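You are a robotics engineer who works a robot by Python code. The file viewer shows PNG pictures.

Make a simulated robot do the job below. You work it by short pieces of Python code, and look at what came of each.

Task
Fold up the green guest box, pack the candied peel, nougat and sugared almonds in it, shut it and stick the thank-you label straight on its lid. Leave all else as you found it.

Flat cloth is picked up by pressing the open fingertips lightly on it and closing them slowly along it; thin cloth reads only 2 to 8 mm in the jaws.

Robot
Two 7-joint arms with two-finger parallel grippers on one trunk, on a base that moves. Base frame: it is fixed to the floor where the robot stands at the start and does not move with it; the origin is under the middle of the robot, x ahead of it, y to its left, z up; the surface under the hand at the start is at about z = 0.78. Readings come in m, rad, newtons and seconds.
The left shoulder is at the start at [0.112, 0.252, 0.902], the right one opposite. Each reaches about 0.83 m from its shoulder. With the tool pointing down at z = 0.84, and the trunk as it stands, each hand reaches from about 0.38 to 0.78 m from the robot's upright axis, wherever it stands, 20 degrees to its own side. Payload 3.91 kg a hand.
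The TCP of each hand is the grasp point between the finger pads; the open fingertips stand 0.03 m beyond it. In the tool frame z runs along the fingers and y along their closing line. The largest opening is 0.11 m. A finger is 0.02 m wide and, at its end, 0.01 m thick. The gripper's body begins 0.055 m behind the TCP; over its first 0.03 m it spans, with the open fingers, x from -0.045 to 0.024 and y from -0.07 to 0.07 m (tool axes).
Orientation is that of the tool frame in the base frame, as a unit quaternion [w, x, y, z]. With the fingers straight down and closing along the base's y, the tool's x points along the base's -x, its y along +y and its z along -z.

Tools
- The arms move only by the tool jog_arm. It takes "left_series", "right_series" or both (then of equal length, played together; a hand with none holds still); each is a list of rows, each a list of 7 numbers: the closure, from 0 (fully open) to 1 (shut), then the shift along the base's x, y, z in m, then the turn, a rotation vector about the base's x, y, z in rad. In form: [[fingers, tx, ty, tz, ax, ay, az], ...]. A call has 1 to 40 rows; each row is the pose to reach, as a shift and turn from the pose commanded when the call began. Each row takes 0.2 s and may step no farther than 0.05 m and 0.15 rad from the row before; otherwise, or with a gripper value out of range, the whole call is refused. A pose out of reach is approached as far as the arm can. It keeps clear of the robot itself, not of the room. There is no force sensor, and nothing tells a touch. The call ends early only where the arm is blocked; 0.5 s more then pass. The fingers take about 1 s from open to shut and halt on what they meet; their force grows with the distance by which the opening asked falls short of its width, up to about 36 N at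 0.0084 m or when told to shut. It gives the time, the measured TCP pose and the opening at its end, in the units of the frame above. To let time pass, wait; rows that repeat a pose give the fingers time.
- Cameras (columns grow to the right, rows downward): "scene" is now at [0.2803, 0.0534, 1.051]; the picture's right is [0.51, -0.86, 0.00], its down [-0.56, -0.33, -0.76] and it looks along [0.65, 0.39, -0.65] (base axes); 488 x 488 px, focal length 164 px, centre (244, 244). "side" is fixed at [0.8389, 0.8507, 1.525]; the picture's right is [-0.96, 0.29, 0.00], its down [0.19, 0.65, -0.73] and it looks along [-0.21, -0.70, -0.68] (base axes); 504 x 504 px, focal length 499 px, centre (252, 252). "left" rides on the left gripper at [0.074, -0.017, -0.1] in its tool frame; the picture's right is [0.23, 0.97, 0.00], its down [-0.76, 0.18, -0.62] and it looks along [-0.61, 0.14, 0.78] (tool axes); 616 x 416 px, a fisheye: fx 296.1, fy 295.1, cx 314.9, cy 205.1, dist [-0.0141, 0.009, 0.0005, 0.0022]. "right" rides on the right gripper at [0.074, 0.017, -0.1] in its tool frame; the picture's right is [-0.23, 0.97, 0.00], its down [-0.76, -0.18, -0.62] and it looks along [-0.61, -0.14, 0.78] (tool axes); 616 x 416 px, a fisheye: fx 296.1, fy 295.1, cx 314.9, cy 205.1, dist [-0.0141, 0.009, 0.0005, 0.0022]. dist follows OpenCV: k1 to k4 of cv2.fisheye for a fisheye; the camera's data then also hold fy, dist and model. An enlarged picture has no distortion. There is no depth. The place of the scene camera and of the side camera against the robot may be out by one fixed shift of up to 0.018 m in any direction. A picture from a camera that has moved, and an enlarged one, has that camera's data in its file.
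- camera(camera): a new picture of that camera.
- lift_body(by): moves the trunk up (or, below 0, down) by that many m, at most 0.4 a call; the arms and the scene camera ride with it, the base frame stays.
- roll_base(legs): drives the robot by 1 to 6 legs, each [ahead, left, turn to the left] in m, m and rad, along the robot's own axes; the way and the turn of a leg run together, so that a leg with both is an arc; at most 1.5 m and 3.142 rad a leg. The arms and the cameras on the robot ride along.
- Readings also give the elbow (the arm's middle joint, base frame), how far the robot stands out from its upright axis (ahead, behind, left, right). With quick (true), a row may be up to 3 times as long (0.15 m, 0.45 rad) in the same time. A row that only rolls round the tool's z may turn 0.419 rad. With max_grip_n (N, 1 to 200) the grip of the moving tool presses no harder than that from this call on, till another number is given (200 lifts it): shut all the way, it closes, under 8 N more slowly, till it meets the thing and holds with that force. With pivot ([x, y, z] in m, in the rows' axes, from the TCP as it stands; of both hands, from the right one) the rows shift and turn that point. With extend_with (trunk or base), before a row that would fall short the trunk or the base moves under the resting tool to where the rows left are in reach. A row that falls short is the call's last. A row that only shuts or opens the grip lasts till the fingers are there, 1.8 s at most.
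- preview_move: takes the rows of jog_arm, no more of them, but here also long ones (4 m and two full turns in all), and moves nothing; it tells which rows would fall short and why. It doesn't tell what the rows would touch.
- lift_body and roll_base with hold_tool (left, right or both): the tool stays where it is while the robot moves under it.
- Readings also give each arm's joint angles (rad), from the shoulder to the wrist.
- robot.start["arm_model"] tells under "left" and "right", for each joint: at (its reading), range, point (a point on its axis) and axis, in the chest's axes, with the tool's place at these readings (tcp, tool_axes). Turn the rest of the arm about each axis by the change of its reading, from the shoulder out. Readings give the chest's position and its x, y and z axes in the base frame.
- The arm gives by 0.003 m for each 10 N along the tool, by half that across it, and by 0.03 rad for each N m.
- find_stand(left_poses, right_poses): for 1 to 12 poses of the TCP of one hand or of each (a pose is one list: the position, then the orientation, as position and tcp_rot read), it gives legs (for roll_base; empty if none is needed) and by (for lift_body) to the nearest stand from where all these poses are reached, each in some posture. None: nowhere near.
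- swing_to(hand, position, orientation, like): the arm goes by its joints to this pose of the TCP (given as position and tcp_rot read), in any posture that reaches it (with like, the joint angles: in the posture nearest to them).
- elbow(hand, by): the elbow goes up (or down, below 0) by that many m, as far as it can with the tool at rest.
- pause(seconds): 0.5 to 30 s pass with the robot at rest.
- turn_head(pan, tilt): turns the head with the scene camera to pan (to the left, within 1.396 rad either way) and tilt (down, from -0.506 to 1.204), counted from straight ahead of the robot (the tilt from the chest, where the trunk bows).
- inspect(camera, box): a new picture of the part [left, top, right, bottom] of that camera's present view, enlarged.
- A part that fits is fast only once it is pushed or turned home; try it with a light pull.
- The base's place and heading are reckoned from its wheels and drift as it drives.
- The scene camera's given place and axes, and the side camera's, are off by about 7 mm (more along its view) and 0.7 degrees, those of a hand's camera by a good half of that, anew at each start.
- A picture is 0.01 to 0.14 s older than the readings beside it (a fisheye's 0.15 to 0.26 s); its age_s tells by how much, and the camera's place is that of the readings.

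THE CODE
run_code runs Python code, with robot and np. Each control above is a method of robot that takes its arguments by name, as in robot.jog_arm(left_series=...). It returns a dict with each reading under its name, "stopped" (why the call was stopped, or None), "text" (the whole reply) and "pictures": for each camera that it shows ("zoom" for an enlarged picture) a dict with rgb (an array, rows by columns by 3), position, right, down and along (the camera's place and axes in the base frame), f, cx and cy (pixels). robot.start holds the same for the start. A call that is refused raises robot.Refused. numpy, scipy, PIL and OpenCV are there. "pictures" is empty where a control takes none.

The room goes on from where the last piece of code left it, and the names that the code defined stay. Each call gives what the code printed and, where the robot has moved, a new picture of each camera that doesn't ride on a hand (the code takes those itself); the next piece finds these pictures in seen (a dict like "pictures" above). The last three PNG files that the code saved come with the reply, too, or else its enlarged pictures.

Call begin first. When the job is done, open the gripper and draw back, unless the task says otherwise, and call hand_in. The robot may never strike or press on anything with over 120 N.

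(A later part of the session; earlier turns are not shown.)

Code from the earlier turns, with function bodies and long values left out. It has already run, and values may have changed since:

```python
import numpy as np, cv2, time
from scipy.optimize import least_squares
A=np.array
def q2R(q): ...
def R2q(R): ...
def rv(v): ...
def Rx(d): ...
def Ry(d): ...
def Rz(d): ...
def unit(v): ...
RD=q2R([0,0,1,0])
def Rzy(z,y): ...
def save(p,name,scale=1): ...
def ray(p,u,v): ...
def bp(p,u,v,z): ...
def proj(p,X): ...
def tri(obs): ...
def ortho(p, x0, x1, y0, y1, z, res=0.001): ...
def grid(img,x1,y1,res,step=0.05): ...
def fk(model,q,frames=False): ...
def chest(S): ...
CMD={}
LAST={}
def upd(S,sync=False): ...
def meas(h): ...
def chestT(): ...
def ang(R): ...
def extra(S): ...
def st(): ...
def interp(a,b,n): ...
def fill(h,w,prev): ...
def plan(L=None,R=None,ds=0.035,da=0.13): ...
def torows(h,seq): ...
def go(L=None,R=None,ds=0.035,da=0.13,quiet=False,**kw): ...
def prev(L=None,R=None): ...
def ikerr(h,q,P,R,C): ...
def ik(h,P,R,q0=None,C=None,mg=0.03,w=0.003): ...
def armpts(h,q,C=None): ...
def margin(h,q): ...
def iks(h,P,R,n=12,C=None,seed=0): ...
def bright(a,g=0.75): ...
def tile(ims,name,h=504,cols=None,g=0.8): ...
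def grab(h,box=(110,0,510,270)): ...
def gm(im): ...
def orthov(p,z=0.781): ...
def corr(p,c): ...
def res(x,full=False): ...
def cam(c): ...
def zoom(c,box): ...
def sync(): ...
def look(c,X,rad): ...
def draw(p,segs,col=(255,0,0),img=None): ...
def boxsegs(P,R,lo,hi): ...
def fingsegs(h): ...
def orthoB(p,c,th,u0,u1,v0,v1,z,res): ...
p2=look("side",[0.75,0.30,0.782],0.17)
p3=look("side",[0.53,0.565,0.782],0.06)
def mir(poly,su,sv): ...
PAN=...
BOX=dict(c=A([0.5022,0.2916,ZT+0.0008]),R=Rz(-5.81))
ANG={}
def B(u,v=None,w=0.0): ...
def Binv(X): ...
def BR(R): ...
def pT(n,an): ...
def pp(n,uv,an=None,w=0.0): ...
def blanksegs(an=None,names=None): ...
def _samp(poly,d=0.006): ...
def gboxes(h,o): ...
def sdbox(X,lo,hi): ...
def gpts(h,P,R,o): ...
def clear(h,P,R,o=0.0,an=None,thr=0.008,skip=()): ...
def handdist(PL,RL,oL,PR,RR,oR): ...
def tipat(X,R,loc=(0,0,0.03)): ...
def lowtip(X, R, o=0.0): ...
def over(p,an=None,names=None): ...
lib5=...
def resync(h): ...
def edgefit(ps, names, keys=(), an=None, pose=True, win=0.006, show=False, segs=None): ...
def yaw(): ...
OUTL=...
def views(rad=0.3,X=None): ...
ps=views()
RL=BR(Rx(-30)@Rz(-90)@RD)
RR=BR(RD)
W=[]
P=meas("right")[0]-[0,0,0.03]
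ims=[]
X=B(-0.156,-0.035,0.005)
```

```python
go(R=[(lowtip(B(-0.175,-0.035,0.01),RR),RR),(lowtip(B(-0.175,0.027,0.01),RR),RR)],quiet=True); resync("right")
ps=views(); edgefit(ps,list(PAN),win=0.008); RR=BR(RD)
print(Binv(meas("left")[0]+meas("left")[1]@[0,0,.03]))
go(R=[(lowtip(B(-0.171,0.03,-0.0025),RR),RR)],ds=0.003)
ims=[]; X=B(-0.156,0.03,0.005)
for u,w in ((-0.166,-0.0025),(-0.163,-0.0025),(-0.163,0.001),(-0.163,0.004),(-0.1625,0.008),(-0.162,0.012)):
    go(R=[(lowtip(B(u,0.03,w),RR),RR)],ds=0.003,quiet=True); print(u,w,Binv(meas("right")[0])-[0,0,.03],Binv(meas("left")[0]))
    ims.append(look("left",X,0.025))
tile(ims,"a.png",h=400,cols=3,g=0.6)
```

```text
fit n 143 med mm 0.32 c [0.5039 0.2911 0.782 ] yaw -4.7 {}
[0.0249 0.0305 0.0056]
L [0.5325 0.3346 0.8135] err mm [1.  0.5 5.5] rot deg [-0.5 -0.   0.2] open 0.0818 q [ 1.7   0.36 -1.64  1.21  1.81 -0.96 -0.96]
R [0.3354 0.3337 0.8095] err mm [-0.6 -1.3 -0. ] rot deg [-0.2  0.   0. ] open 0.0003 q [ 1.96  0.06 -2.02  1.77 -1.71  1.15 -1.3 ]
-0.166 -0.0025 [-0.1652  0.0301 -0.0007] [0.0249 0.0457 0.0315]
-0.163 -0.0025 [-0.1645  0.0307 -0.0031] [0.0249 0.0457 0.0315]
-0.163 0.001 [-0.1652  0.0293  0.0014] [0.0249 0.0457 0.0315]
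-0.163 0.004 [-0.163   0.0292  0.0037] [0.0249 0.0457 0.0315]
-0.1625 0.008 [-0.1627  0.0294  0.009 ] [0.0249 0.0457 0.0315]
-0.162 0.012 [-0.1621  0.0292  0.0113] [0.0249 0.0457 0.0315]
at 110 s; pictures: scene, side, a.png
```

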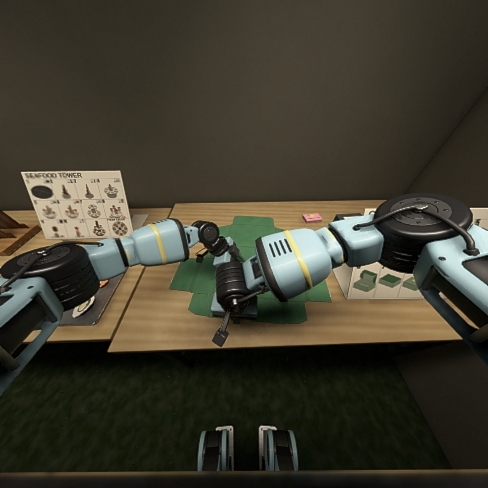

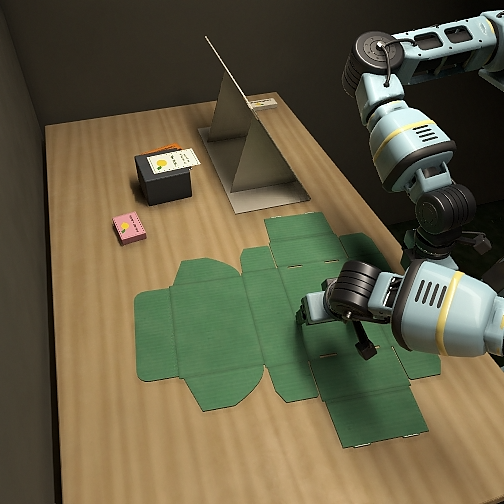

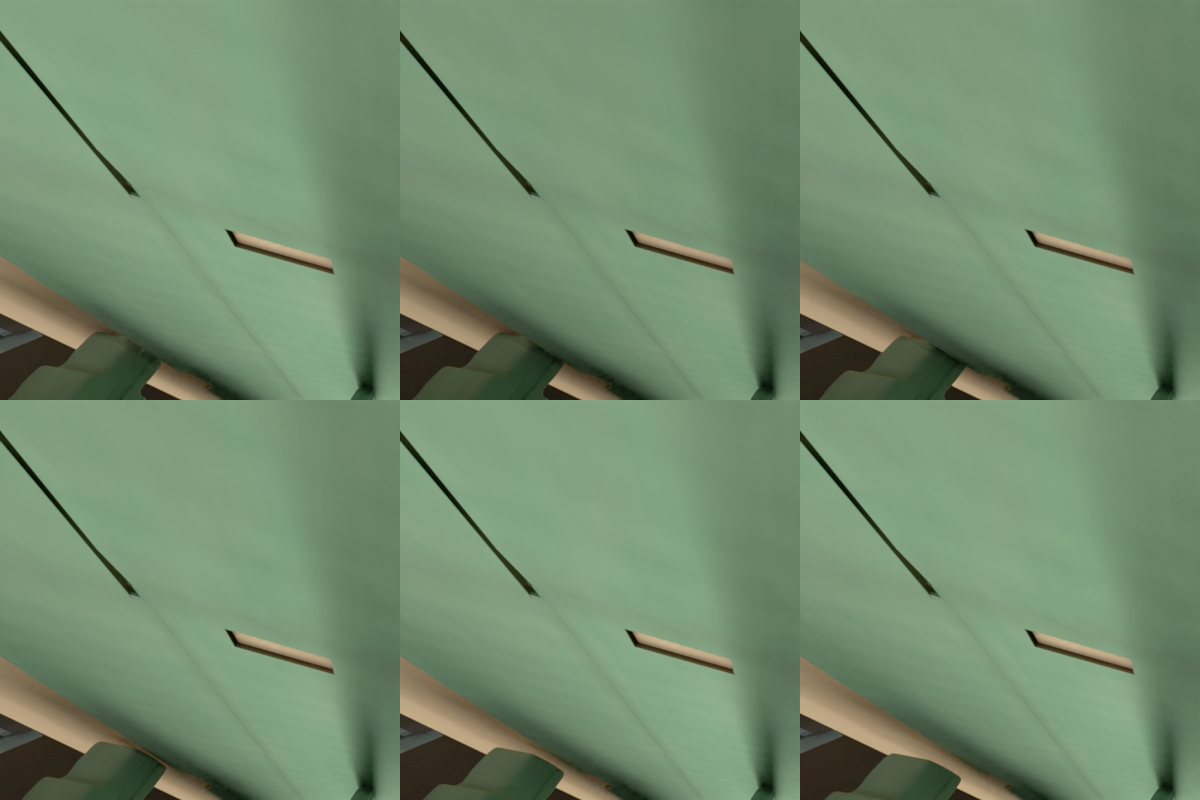

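```python
go(R=[(lowtip(B(-0.176,0.03,0.006),RR),RR)],quiet=True); resync("right")
for w in (0.0,-0.002,-0.003,-0.004,-0.005,-0.006,-0.007):
    go(R=[(lowtip(B(-0.176,0.03,w),RR),RR)],ds=0.003,quiet=True); m=Binv(meas("right")[0])-[0,0,.03]; print(w,m,LAST["chest position"])
    if m[2]-w>0.003: break
go(R=[(lowtip(B(-0.176,0.03,0.01),RR),RR)],quiet=True)
```

```text
0.0 [-0.1756  0.0283  0.0002] [0.0078, 0.3008, 1.1669]
-0.002 [-0.1761  0.0292 -0.002 ] [0.0078, 0.3008, 1.1669]
-0.003 [-0.1759  0.0293 -0.0025] [0.0078, 0.3007, 1.1669]
-0.004 [-0.1759  0.0293 -0.0025] [0.0078, 0.3007, 1.167]
-0.005 [-0.1759  0.0293 -0.0025] [0.0077, 0.3007, 1.167]
-0.006 [-0.1759  0.0293 -0.0025] [0.0076, 0.3006, 1.167]
at 115 s; pictures: scene, side
```

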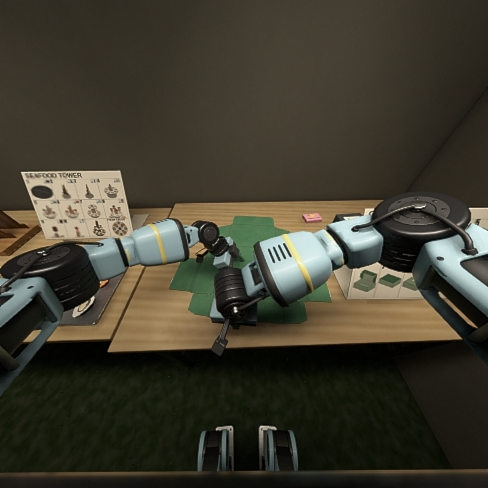

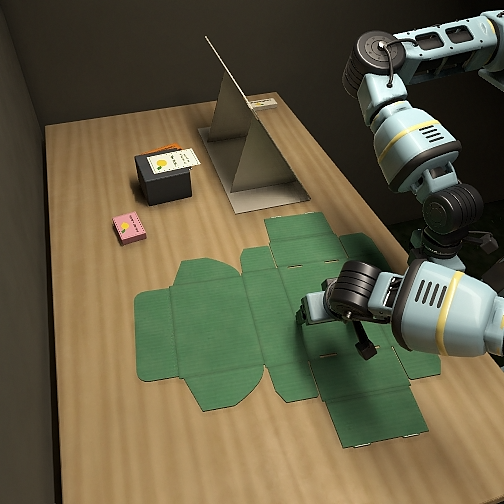

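```python
ZT=0.780; BOX["c"][2]=0.781
RR=BR(Ry(-4)@Rz(90)@RD); print(RR); o=0.055
# pad's lower edge of the near finger (tool +y side)
def padpose(u,v,w,R,o,s=1): return (tipat(B(u,v,w),R,(0,s*o/2,0.03)),R,1-o/0.11)
go(R=[(CMD["right"][0]+[0,0,0.02],),padpose(-0.164,0.03,0.02,RR,o),padpose(-0.164,0.03,0.006,RR,o)],quiet=True); resync("right")
go(R=[padpose(-0.162,0.03,-0.0012,RR,o)],ds=0.003)
def padm(h,o,s=1): P,R=meas(h); return Binv(P+R@[0,s*o/2,0.03])
ims=[]; X=B(-0.156,0.03,0.005)
for u,w in ((-0.156,-0.0012),(-0.152,-0.0012),(-0.152,0.002),(-0.152,0.005),(-0.1515,0.009),(-0.151,0.014)):
    go(R=[padpose(u,0.03,w,RR,o)],ds=0.003,quiet=True); print(u,w,padm("right",o),Binv(meas("left")[0]),LAST["right_opening"])
    ims.append(look("right",X,0.03))
tile(ims,"a.png",h=400,cols=3,g=0.6)
```

```text
[[-0.082  -0.9942  0.0695]
 [-0.9966  0.0818 -0.0057]
 [-0.     -0.0698 -0.9976]]
L [0.5325 0.3345 0.8135] err mm [1.  0.4 5.5] rot deg [-0.5 -0.   0.2] open 0.0818 q [ 1.7   0.36 -1.64  1.21  1.81 -0.96 -0.96]
R [0.37   0.3312 0.8133] err mm [-0.2 -1.   1.7] rot deg [-0.1 -0.1 -0.2] open 0.055 q [ 2.02  0.04 -2.07  1.72 -1.71  1.09 -2.9 ]
-0.156 -0.0012 [-0.1568  0.0292 -0.0015] [0.0248 0.0456 0.0325] 0.0552
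-0.152 -0.0012 [-0.1541  0.0296  0.    ] [0.0248 0.0456 0.0325] 0.0556
-0.152 0.002 [-0.1535  0.0292  0.0007] [0.0249 0.0456 0.0325] 0.0557
-0.152 0.005 [-0.1536  0.0307  0.0048] [0.0249 0.0456 0.0325] 0.0557
-0.1515 0.009 [-0.1534  0.0296  0.007 ] [0.0249 0.0456 0.0325] 0.0557
-0.151 0.014 [-0.1522  0.0309  0.0119] [0.025  0.0455 0.0325] 0.0557
at 124 s; pictures: scene, side, a.png
```

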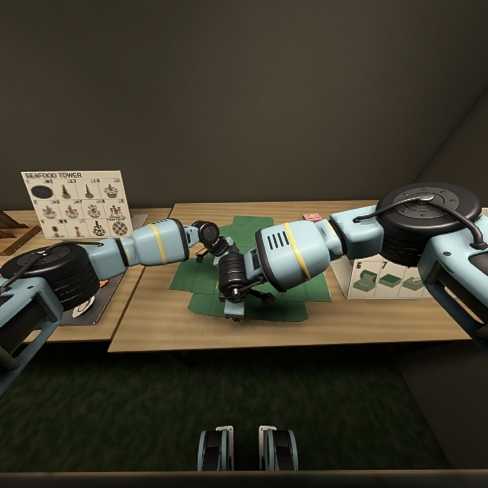

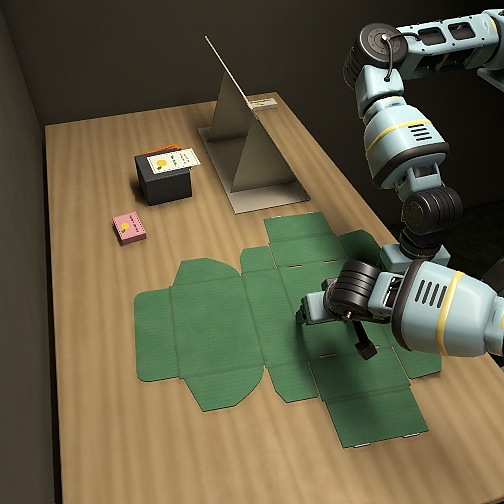

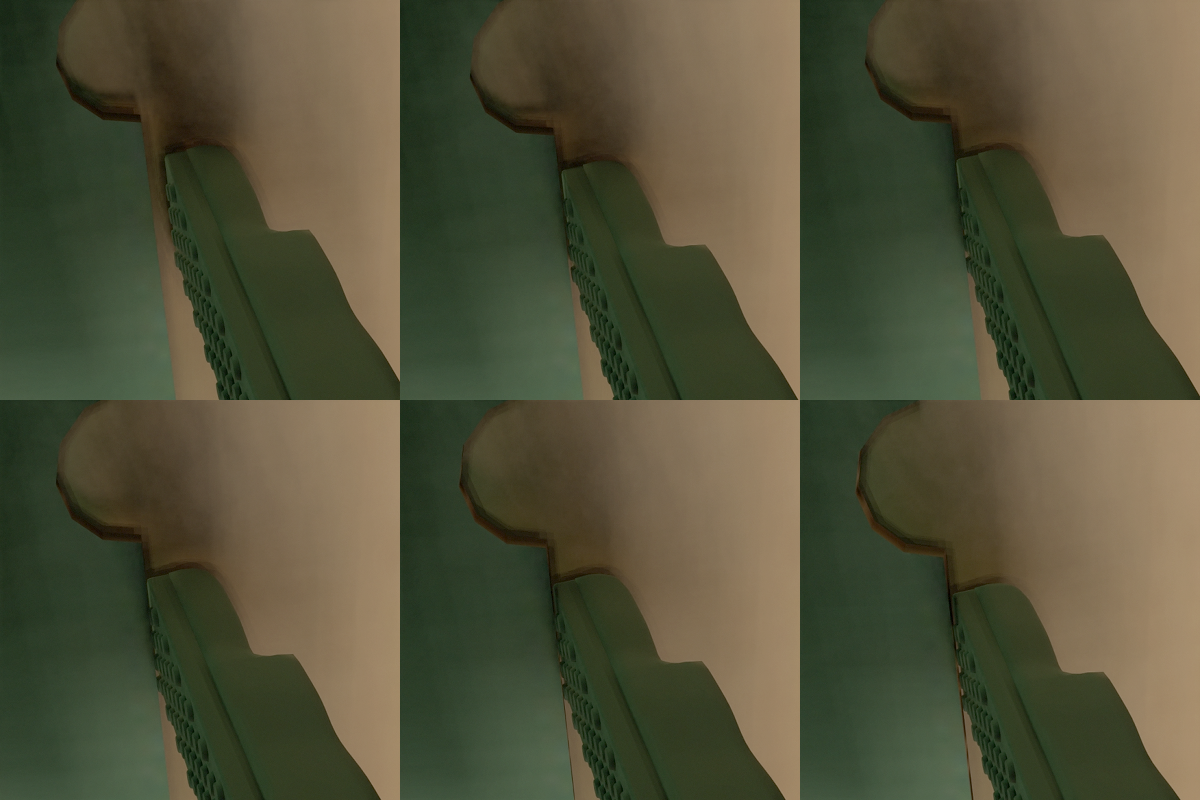

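```python
W=[]
for a in (15,20,25,30,35,40,45):
    r=0.0748; W.append(padpose(-0.0775-r*np.cos(np.radians(a)),0.03,-0.001+r*np.sin(np.radians(a))-0.001,RR,o))
go(R=W); print(padm("right",o))
X=B(-0.12,0.13,0.03); p1=look("scene",X,0.1); p1b=look("right",B(-0.13,0.03,0.05),0.04)
P=CMD["right"][0]
go(R=[(P+BOX["R"]@[-0.03,0,0.0],),(P+BOX["R"]@[-0.05,0,0.03],),(P+BOX["R"]@[-0.05,-0.18,0.08],)],quiet=True)
p2=look("scene",B(-0.12,0.0,0.03),0.2); p3=look("side",B(-0.12,0.0,0.03),0.2)
tile([over(p1,{"F":45},["F","eFL"]),p1b,over(p2,{"F":20},["F","eFL","eFR"]),over(p3,{"F":20},["F","eFL","eFR"])],"a.png",h=600,cols=2,g=1)
```

```text
L [0.5342 0.3342 0.8136] err mm [2.7 0.1 5.6] rot deg [-0.5 -0.1  0.3] open 0.0813 q [ 1.7   0.35 -1.64  1.2   1.81 -0.96 -0.96]
R [0.3975 0.3296 0.862 ] err mm [-4.2 -0.  -1.7] rot deg [-0.1  0.  -0.3] open 0.0559 q [ 2.15  0.05 -2.06  1.69 -1.54  1.09 -3.01]
[-0.1346  0.0298  0.0492]
!! None ['right hand out of reach, approached as far as the arm can: row 9 (row 9: joint 7 at its end (1 is at the shoulder); short by 0.009 m and 0.0 rad)']
L [0.534  0.3347 0.8141] err mm [2.5 0.6 6.1] rot deg [-0.5  0.   0.1] open 0.0822 q [ 1.69  0.35 -1.64  1.19  1.81 -0.96 -0.98]
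R [0.3382 0.1616 0.9406] err mm [0. 0. 0.] rot deg [0. 0. 0.] open 0.0554 q [ 2.42  0.57 -2.15  2.28 -1.57  1.09 -3.02]
Traceback (most recent call last):
  File "code27", line 7, in <module>
    go(R=[(P+BOX["R"]@[-0.03,0,0.0],),(P+BOX["R"]@[-0.05,0,0.03],),(P+BOX["R"]@[-0.05,-0.18,0.08],)],quiet=True)
    ~~^^^^^^^^^^^^^^^^^^^^^^^^^^^^^^^^^^^^^^^^^^^^^^^^^^^^^^^^^^^^^^^^^^^^^^^^^^^^^^^^^^^^^^^^^^^^^^^^^^^^^^^^^^
RuntimeError: move fell short
at 128 s; pictures: scene, side, 257_zoom.png, 259_zoom.png
```

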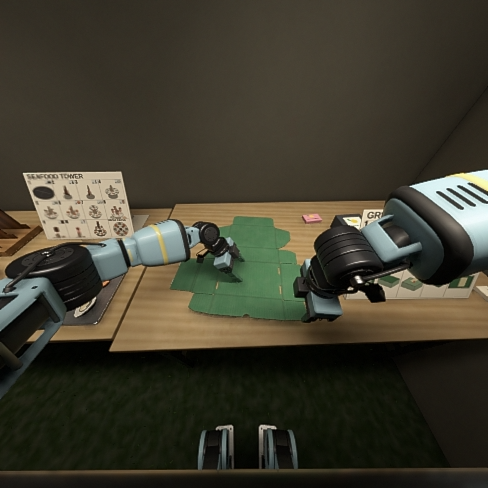

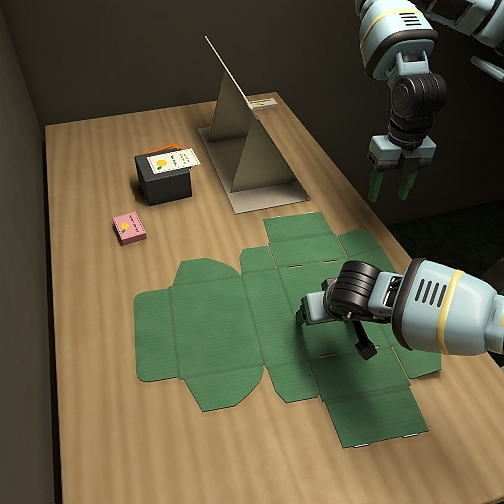

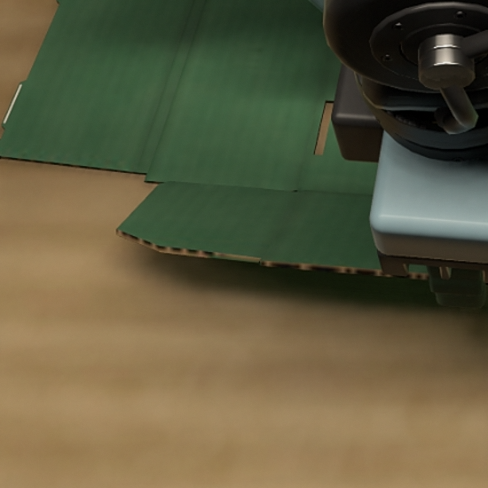

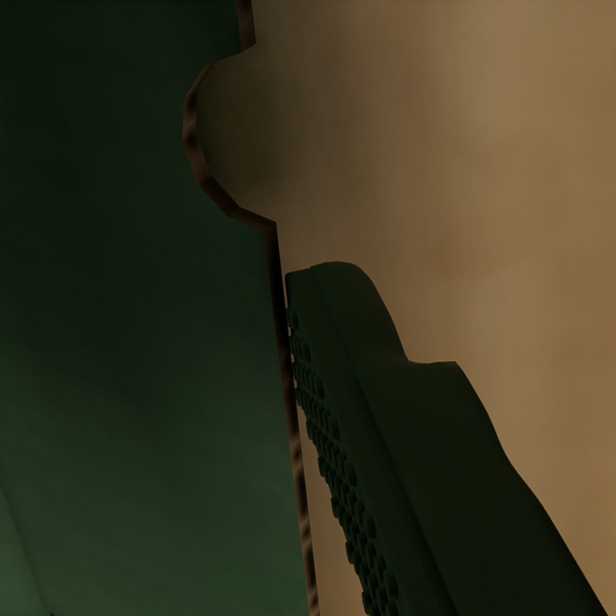

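```python
p2=look("scene",B(-0.12,0.0,0.03),0.2); p3=look("side",B(-0.12,0.0,0.03),0.2)
ps=views(); edgefit(ps,[n for n in PAN if n not in("F","eFL","eFR")],win=0.008)
d=edgefit([p2,p3],["F","eFL","eFR"],keys=["F"],an={"F":12},pose=False,win=0.012)
tile([over(p2,d,["F","eFL","eFR"]),over(p3,d,["F","eFL","eFR"])],"a.png",h=700,cols=2,g=1)
print(edgefit([p1],["F","eFL"],keys=["F"],an={"F":42},pose=False,win=0.008))
```

```text
fit n 101 med mm 0.37 c [0.5045 0.2905 0.781 ] yaw -4.58 {}
fit n 56 med mm 0.34 c [0.5045 0.2905 0.781 ] yaw -4.58 {'F': np.float64(16.1)}
fit n 14 med mm 0.33 c [0.5045 0.2905 0.781 ] yaw -4.58 {'F': np.float64(43.1)}
{'F': np.float64(43.099632019759326)}
at 128 s; pictures: a.png
```

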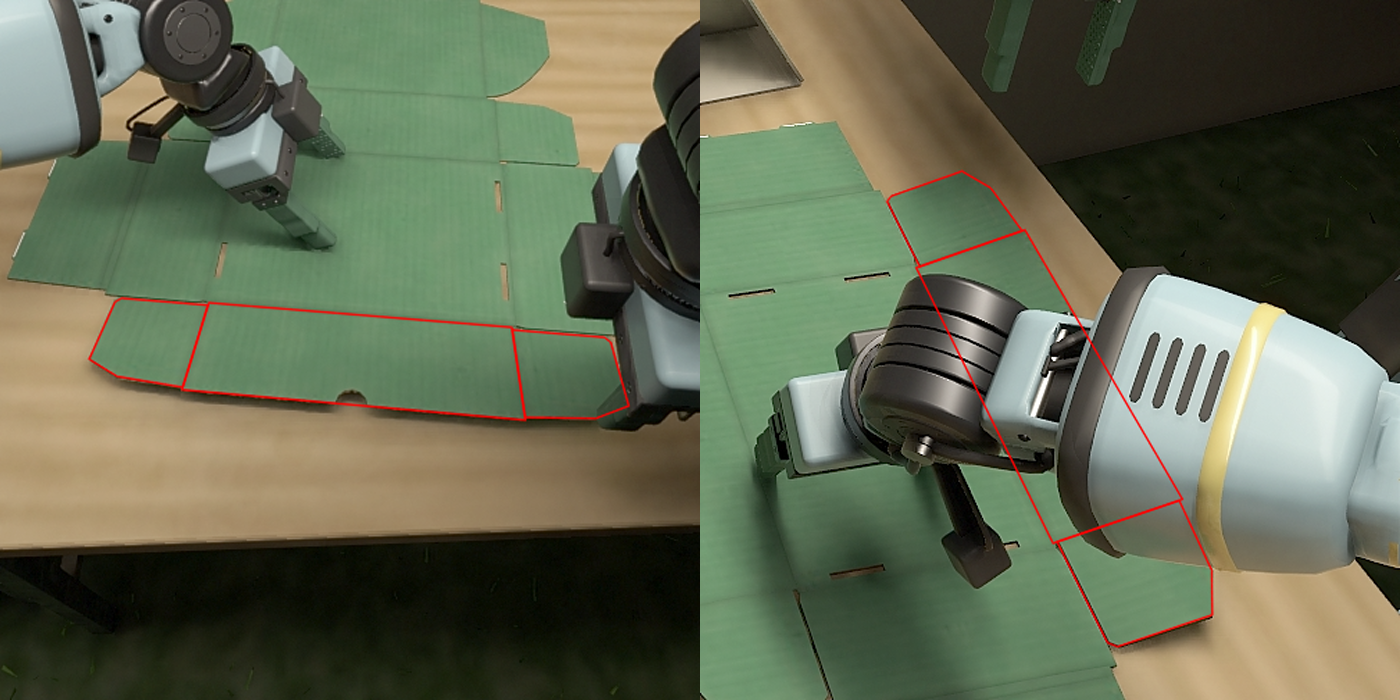

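```python
ANG["F"]=16
def hold(h,X,R,o,press=0.005,lift=0.025):
    g=1-o/0.11
    go(**{h[0].upper():[(lowtip(X+[0,0,lift],R,o),R,g),(lowtip(X+[0,0,0.006],R,o),R,g)]},quiet=True); resync(h)
    go(**{h[0].upper():[(lowtip(X+[0,0,0.001-press],R,o),R,g)]},ds=0.005,quiet=True)
def up(h,d=0.025):
    go(**{h[0].upper():[(meas(h)[0]+[0,0,d],)]},quiet=True)
up("left"); RL=BR(Rx(-30)@Rz(-90)@RD)
hold("left",B(0.04,0.045,0),RL,0.05)
RR=BR(RD)
def fpush(a,v,r=0.063):
    # leading lower edge of the shut fingers for front wall angle a
    s,c=np.sin(np.radians(a)),np.cos(np.radians(a))
    if a<=75: u=-0.0775-0.0785*c; w=max(0.0785*s-0.014,0.003)
    else: u=-0.0775-r*c-0.001*s; w=r*s-0.001*c
    return (tipat(B(u,v,w),RR,(-0.01,0,0.03)),RR,1.0)
go(R=[(B(-0.18,-0.12,0.13),RR,1.0),(B(-0.18,-0.06,0.05),RR,1.0)],quiet=True); resync("right")
print(handdist(*CMD["left"],0.05,*fpush(125,-0.06)[:2],0), clear("left",*CMD["left"],0.05,{"F":125}))
go(R=[(B(-0.175,-0.06,0.038),RR)]+[fpush(a,-0.06) for a in (18,24,32,40,48,56,65,75,88,100)],da=0.1)
pa=[look("scene",B(-0.08,0.1,0.04),0.12),look("side",B(-0.08,0.0,0.04),0.22)]
go(R=[fpush(a,-0.06) for a in (88,70,55)]+[(B(-0.16,-0.08,0.12),),(B(-0.16,-0.15,0.14),)],quiet=True)
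pb=[look("scene",B(-0.08,0.0,0.04),0.22),look("side",B(-0.08,0.0,0.04),0.22)]
nm=["F","eFL","eFR"]
tile([over(p,{"F":100},nm) for p in pa]+[over(p,{"F":70},nm) for p in pb],"a.png",h=600,cols=2,g=1)
```

```text
(0.078, 'body') [('base', 'tip+', -1.7), ('base', 'tip-', -1.7), ('B', 'tip+', 1.5), ('table', 'tip+', -3.0), ('table', 'tip-', -3.0)]
L [0.5508 0.3482 0.8145] err mm [1.6 1.1 6.5] rot deg [-0.4 -0.4  0.3] open 0.0493 q [ 1.68  0.35 -1.6   1.12  1.81 -1.   -1.03]
R [0.4213 0.2381 0.8736] err mm [-1.1  1.2  0.4] rot deg [ 0.4  0.4 -0. ] open 0.0 q [ 2.18  0.3  -2.11  1.78 -1.46  1.06 -1.66]
at 140 s; pictures: scene, side, a.png
```

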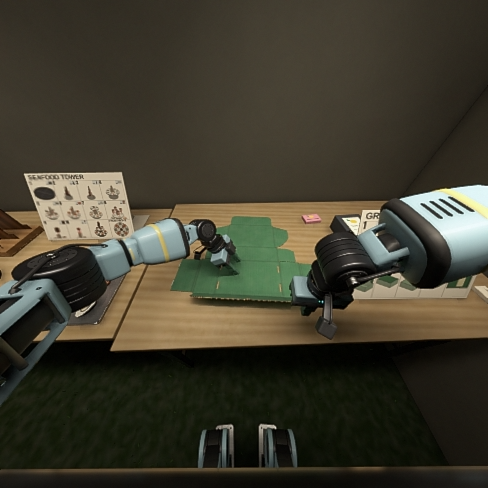

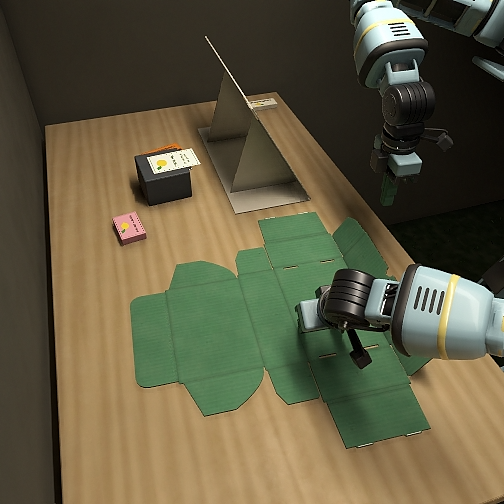

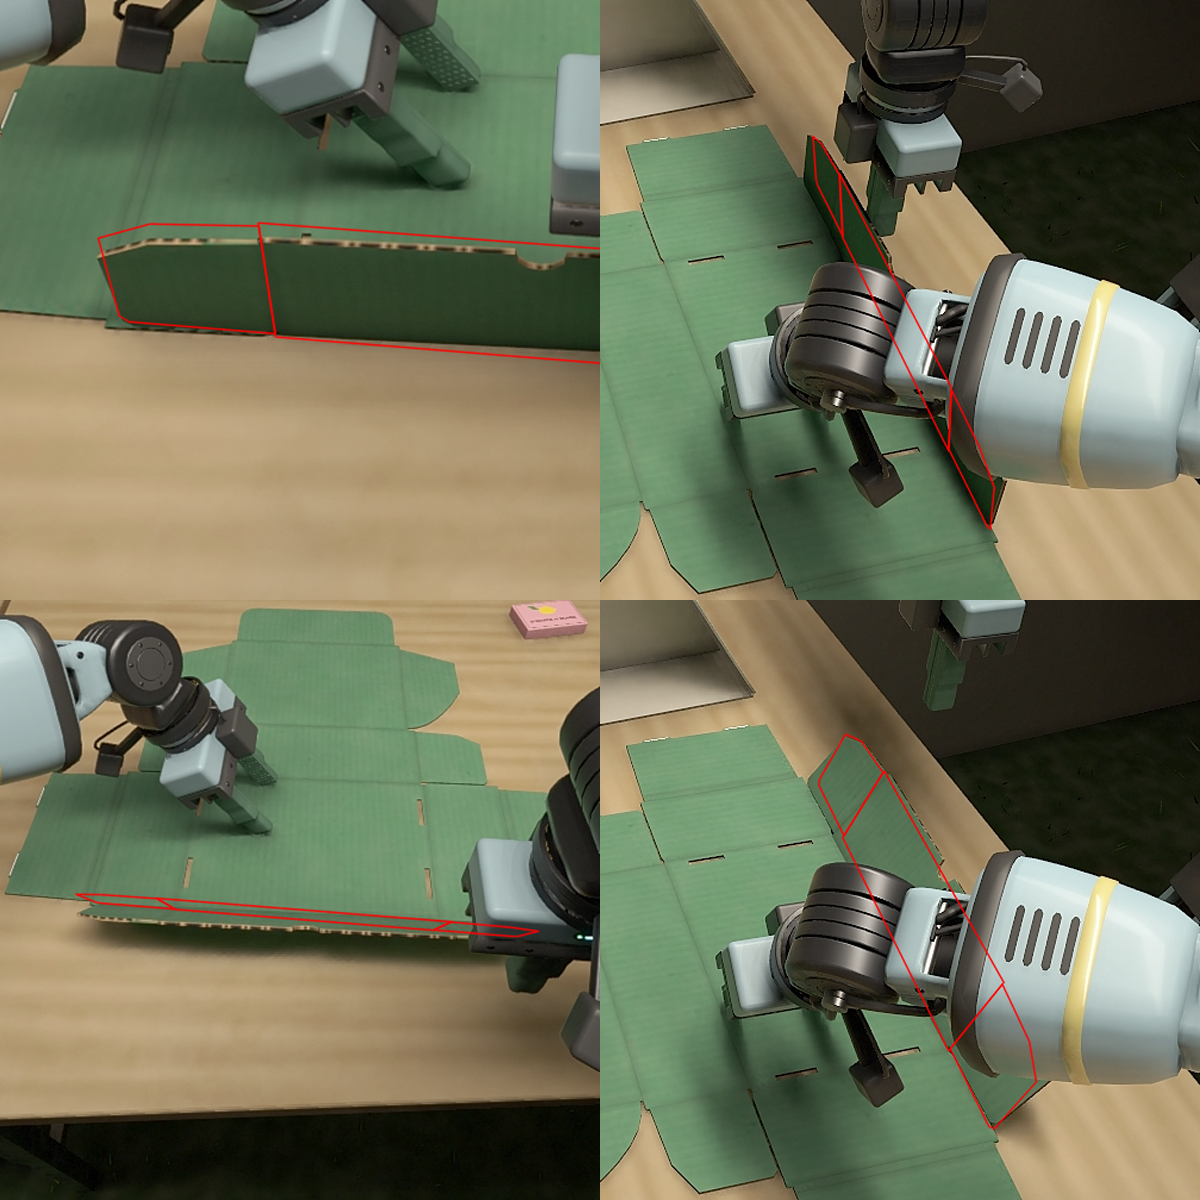

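```python
ps=views(0.33); FL=[n for n in PAN if n not in("F","eFL","eFR")]
edgefit(ps,FL,win=0.016); edgefit(ps,FL,win=0.005)
def sweep(p,key,vals,names,an=None,cols=((255,0,0),(255,255,0),(0,255,255),(255,0,255),(255,255,255))):
    im=bright(p)
    for v,c in zip(vals,cols): im=draw(p,blanksegs({**(ANG if an is None else an),key:v},names),c,im)
    return im
pc=look("side",B(-0.10,-0.15,0.05),0.08)
tile([sweep(pa[1],"F",[92,100],["F","eFR"]),sweep(pa[0],"F",[92,100],["F","eFL"]),sweep(pc,"F",[55,65],["F","eFR"]),sweep(pb[0],"F",[55,65],["F","eFL"])],"a.png",h=600,cols=2,g=1)
```

```text
fit n 98 med mm 0.29 c [0.509  0.2895 0.781 ] yaw -2.71 {}
fit n 108 med mm 0.28 c [0.5088 0.2893 0.781 ] yaw -2.77 {}
at 140 s; pictures: a.png
```

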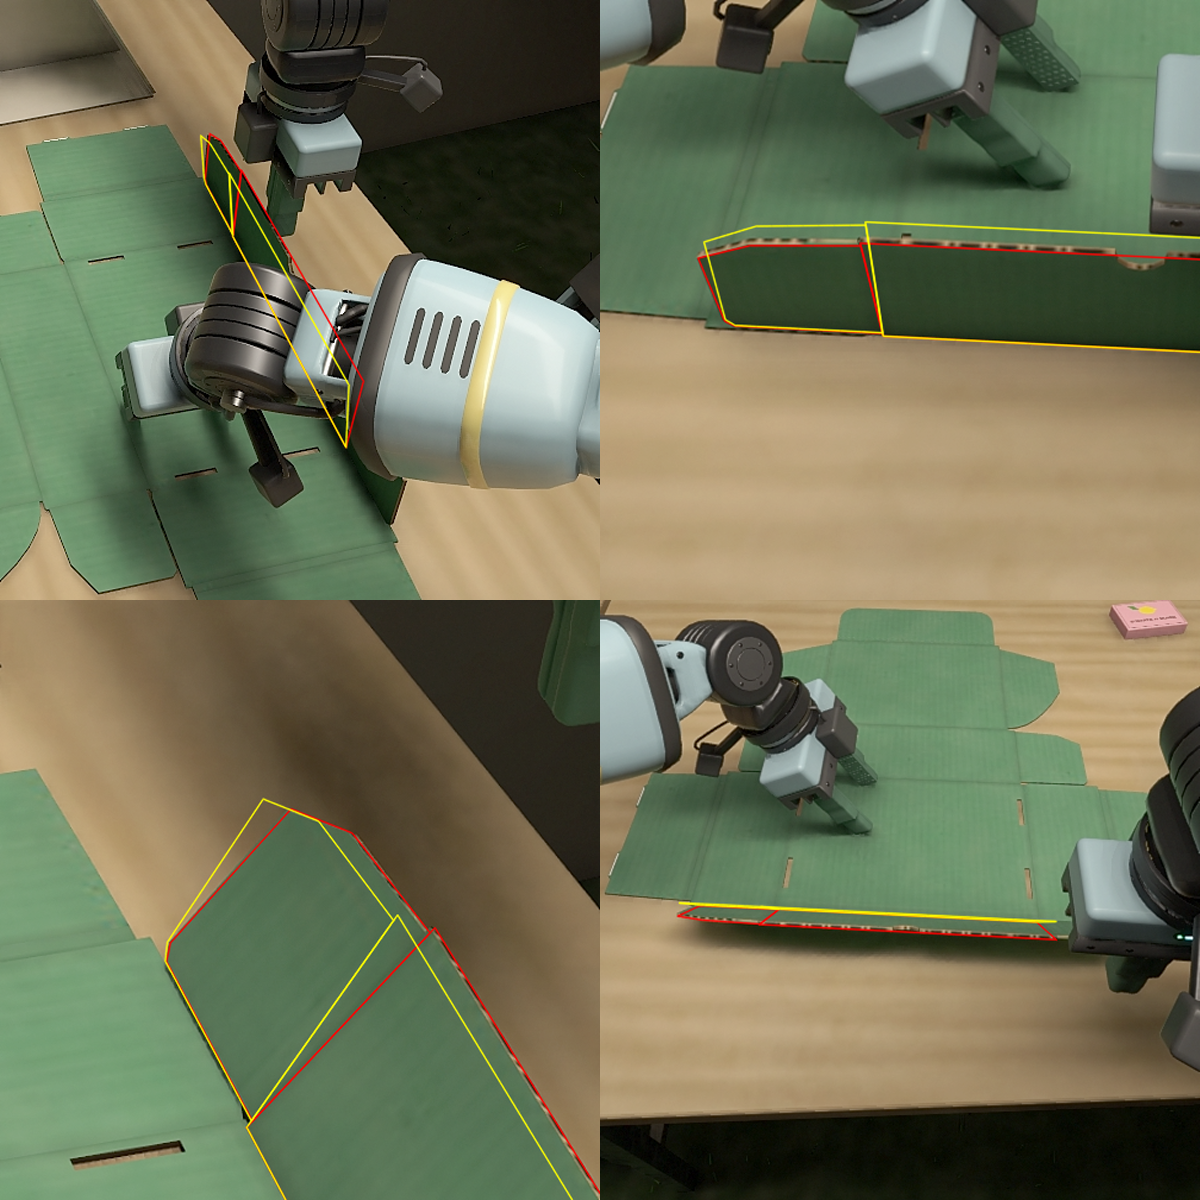

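```python
ANG["F"]=55; RR=BR(RD)
print(handdist(*meas("left"),0.05,*fpush(135,-0.05)[:2],0),[ (a,clear("left",*meas("left"),0.05,{"F":a},skip=("base","B"))) for a in (120,128,136)])
resync("right")
go(R=[(B(-0.16,-0.05,0.12),RR),(B(-0.155,-0.05,0.08),RR)]+[fpush(a,-0.05) for a in (56,65,75,88,100,110,120,128,134)],da=0.1)
pa=[look("side",B(-0.04,-0.15,0.05),0.08),look("scene",B(-0.05,0.13,0.04),0.1)]
go(R=[fpush(a,-0.05) for a in (120,105,88,75)]+[(B(-0.14,-0.07,0.13),),(B(-0.16,-0.15,0.14),)],quiet=True)
pb=[look("side",B(-0.08,-0.15,0.05),0.08),look("scene",B(-0.08,0.0,0.04),0.22)]
ps=views(0.33); edgefit(ps,FL,win=0.008)
nm=["F","eFL","eFR"]
tile([sweep(p,"F",[128,136],nm) for p in pa]+[sweep(p,"F",[80,90],nm) for p in pb],"a.png",h=600,cols=2,g=1)
```

```text
(0.061, 'body') [(120, [('table', 'tip+', 3.7), ('table', 'tip-', 3.4)]), (128, [('table', 'tip+', 3.7), ('table', 'tip-', 3.4)]), (136, [('table', 'tip+', 3.7), ('table', 'tip-', 3.4)])]
L [0.5497 0.3469 0.8143] err mm [ 0.5 -0.2  6.3] rot deg [-0.5 -0.2  0.1] open 0.0499 q [ 1.67  0.34 -1.59  1.12  1.81 -1.   -1.03]
R [0.4612 0.2406 0.8578] err mm [-0.8 -0.9  0.8] rot deg [-0.4  0.4 -0.1] open 0.0 q [ 2.12  0.25 -2.1   1.59 -1.44  1.08 -1.82]
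fit n 110 med mm 0.26 c [0.5059 0.2904 0.781 ] yaw -2.7 {}
at 145 s; pictures: scene, side, a.png
```

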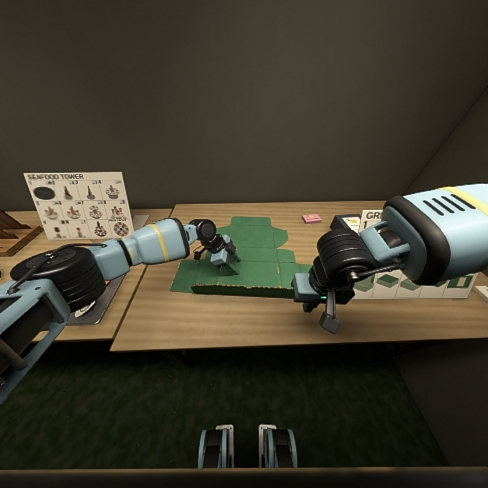

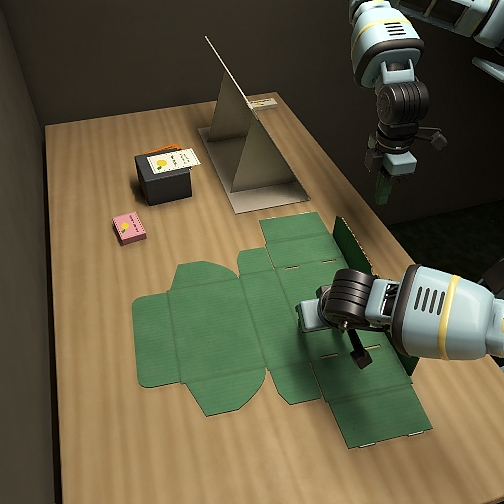

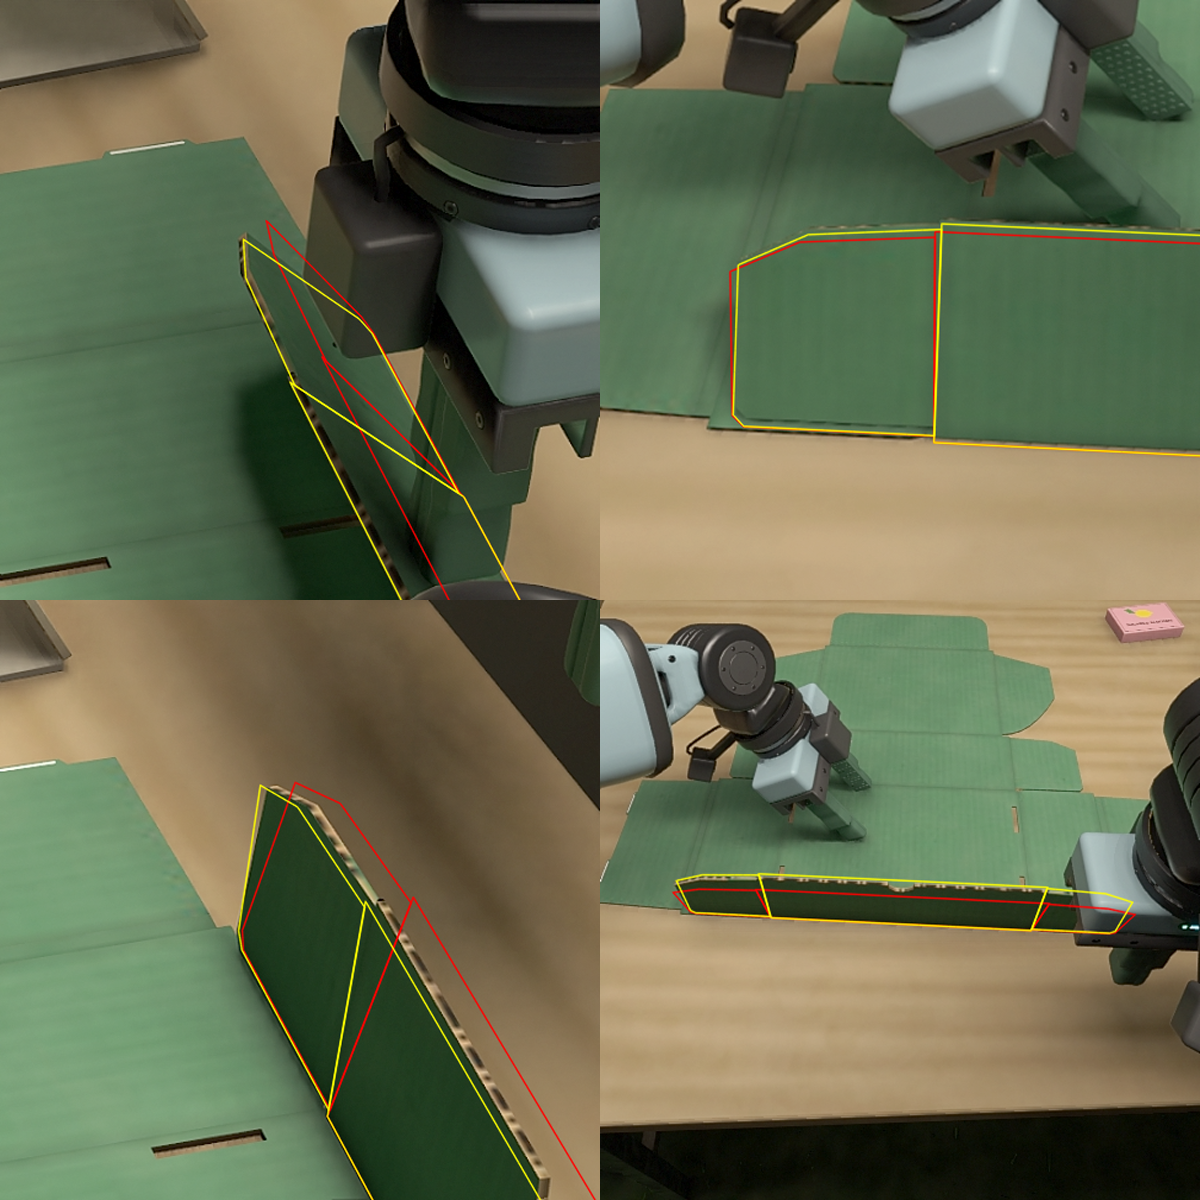

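```python
ANG["F"]=87
up("left",0.03); sync()
go(L=[(CMD["left"][0]+[0,0,0.12],),([0.42,0.55,1.08],RD,0.5)],R=[(CMD["right"][0]+[0,0,0.05],),([0.33,0.12,1.13],RD,0.5)],quiet=True); sync()
ps=views(0.33); edgefit(ps,FL,win=0.006)
a=zoom("scene",[280,160,488,368]); b=zoom("side",[100,20,330,250]); c=zoom("scene",[0,150,210,360])
tile([a,b],"a.png",h=976,g=0.8); save(bright(c),"b.png",2)
print(a["rgb"].shape,b["rgb"].shape)
```

```text
fit n 124 med mm 0.32 c [0.5054 0.2906 0.781 ] yaw -2.62 {}
(488, 488, 3) (504, 504, 3)
at 151 s; pictures: scene, side, a.png, b.png
```

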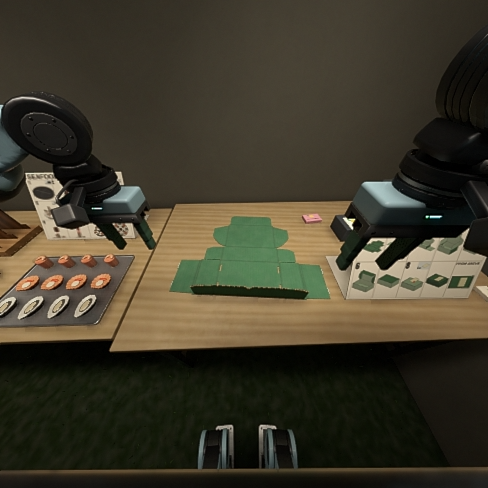

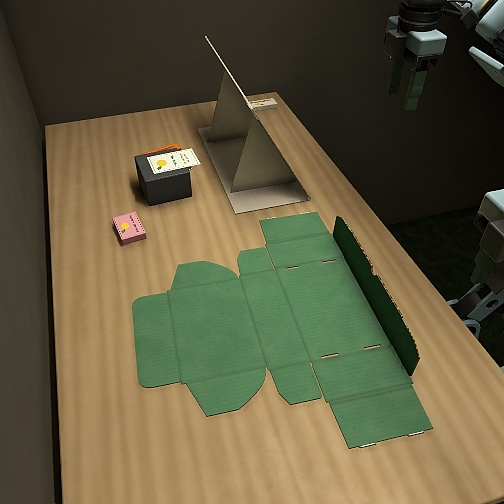

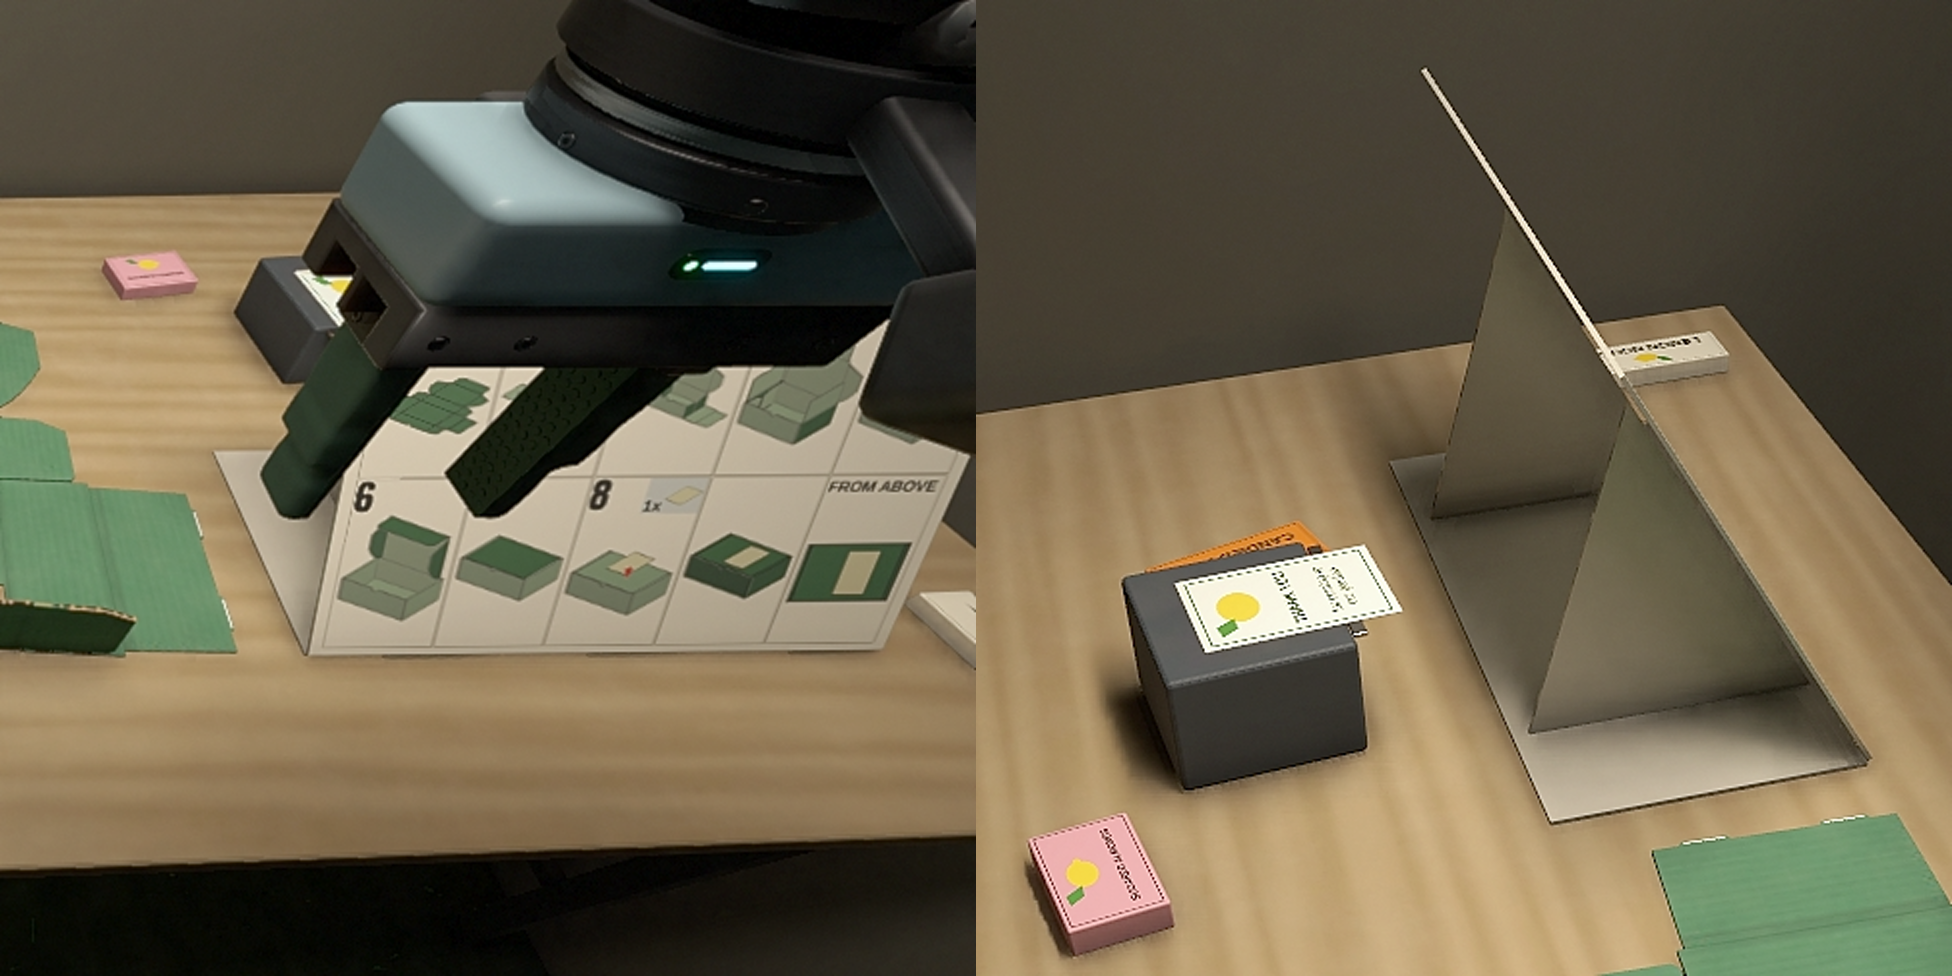

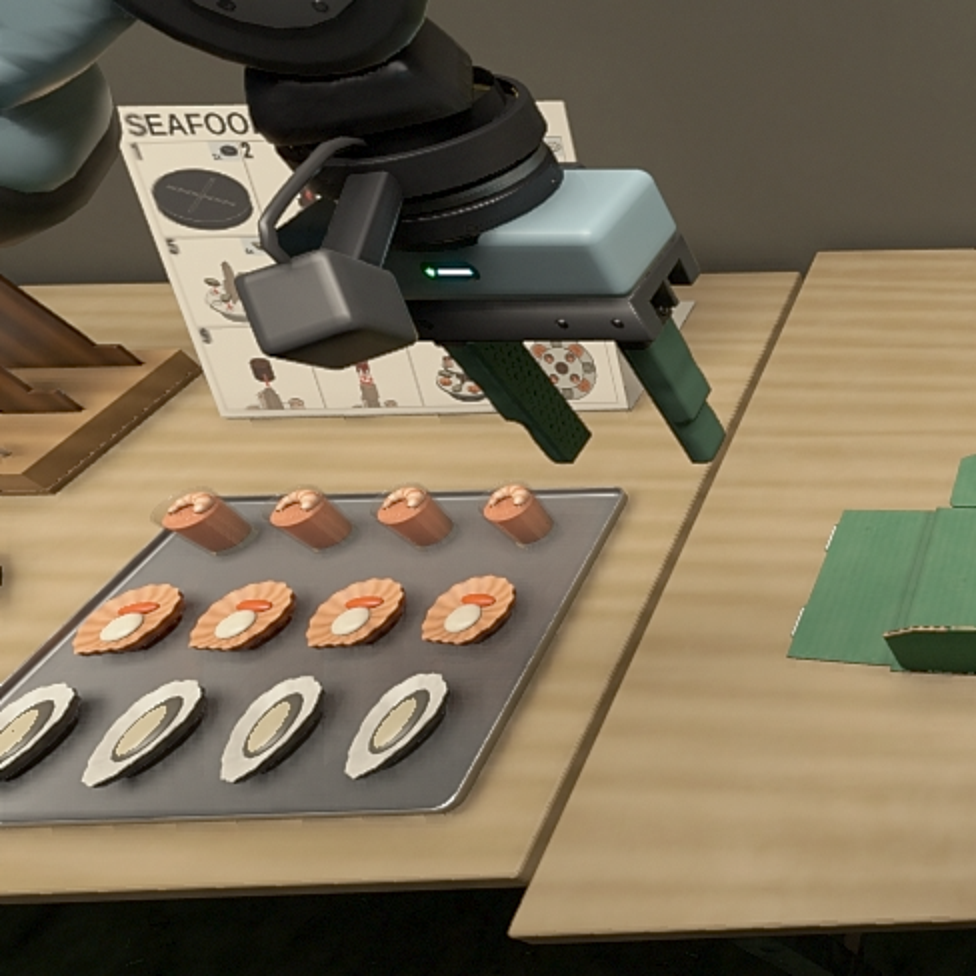

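```python
k=976/504
def sb(u,v): return ((u-976)/k,v/k)
def onplane(p,u,v,X0,n):
    d=ray(p,u,v); o=A(p["position"]); return o+d*((A(X0)-o)@n)/(d@n)
c1,c2,c3=[bp(b,*sb(*t),0.782) for t in((1868,762),(1551,821),(1390,461))]; print(c1,c2,c3)
n=unit(c3-c2); t1=onplane(b,*sb(1624,380),c1,n); t2=onplane(b,*sb(1424,69),c3,n); print("card top",t1,t2)
print("disp base",[bp(b,*sb(*t),0.780) for t in((1184,790),(1366,748))])
d1=bp(b,*sb(1184,790),0.78); d2=bp(b,*sb(1366,748),0.78); nn=np.cross(unit(d2-d1),[0,0,1]); dt=onplane(b,*sb(1168,686),d1,nn); print("disp top",dt,onplane(b,*sb(1356,640),d1,nn))
print("disp top far",bp(b,*sb(1122,578),dt[2]),bp(b,*sb(1304,543),dt[2]))
print("label",[bp(b,*sb(*t),dt[2]+0.001) for t in((1174,582),(1208,652),(1403,612),(1364,545))])
print("almond",[bp(b,*sb(*t),0.80) for t in((1029,836),(1126,813),(1172,902),(1072,929))],bp(b,*sb(1076,954),0.78))
print("table",[bp(c,u/2,v/2,0.78) for u,v in((508,935),(817,252),(527,877),(800,272),(455,810),(626,490),(630,408),(218,415))])
print("table front",[bp(a,u/2,v/2,0.78) for u,v in((0,868),(975,836),(0,198),(320,194))])
```

```text
[ 0.419  -0.0371  0.782 ] [ 0.6099 -0.035   0.782 ] [ 0.6155 -0.4552  0.782 ]
card top [ 0.5681 -0.0351  1.0436] [ 0.5746 -0.4557  1.0454]
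disp base [array([ 0.804 , -0.1228,  0.78  ]), array([ 0.6961, -0.1334,  0.78  ])]
disp top [ 0.8028 -0.1229  0.8517] [ 0.6957 -0.1335  0.8552]
disp top far [ 0.8147 -0.24    0.8517] [ 0.7053 -0.249   0.8517]
label [array([ 0.786 , -0.2257,  0.8527]), array([ 0.7771, -0.1482,  0.8527]), array([ 0.6639, -0.1578,  0.8527]), array([ 0.6714, -0.2353,  0.8527])]
almond [array([ 0.891 , -0.0788,  0.8   ]), array([ 0.8382, -0.0844,  0.8   ]), array([ 0.8236, -0.0024,  0.8   ]), array([0.876 , 0.0047, 0.8   ])] [0.877  0.0015 0.78  ]
table [array([0.2648, 0.6889, 0.78  ]), array([1.0053, 0.7171, 0.78  ]), array([0.2961, 0.6947, 0.78  ]), array([0.9612, 0.7253, 0.78  ]), array([0.3358, 0.7653, 0.78  ]), array([0.6131, 0.7791, 0.78  ]), array([0.7208, 0.8252, 0.78  ]), array([0.7089, 1.2378, 0.78  ])]
table front [array([0.2826, 0.2047, 0.78  ]), array([ 0.3034, -0.4119,  0.78  ]), array([1.0297, 0.0959, 0.78  ]), array([ 1.0407, -0.3181,  0.78  ])]
at 151 s; pictures: none, as the robot has not moved
```

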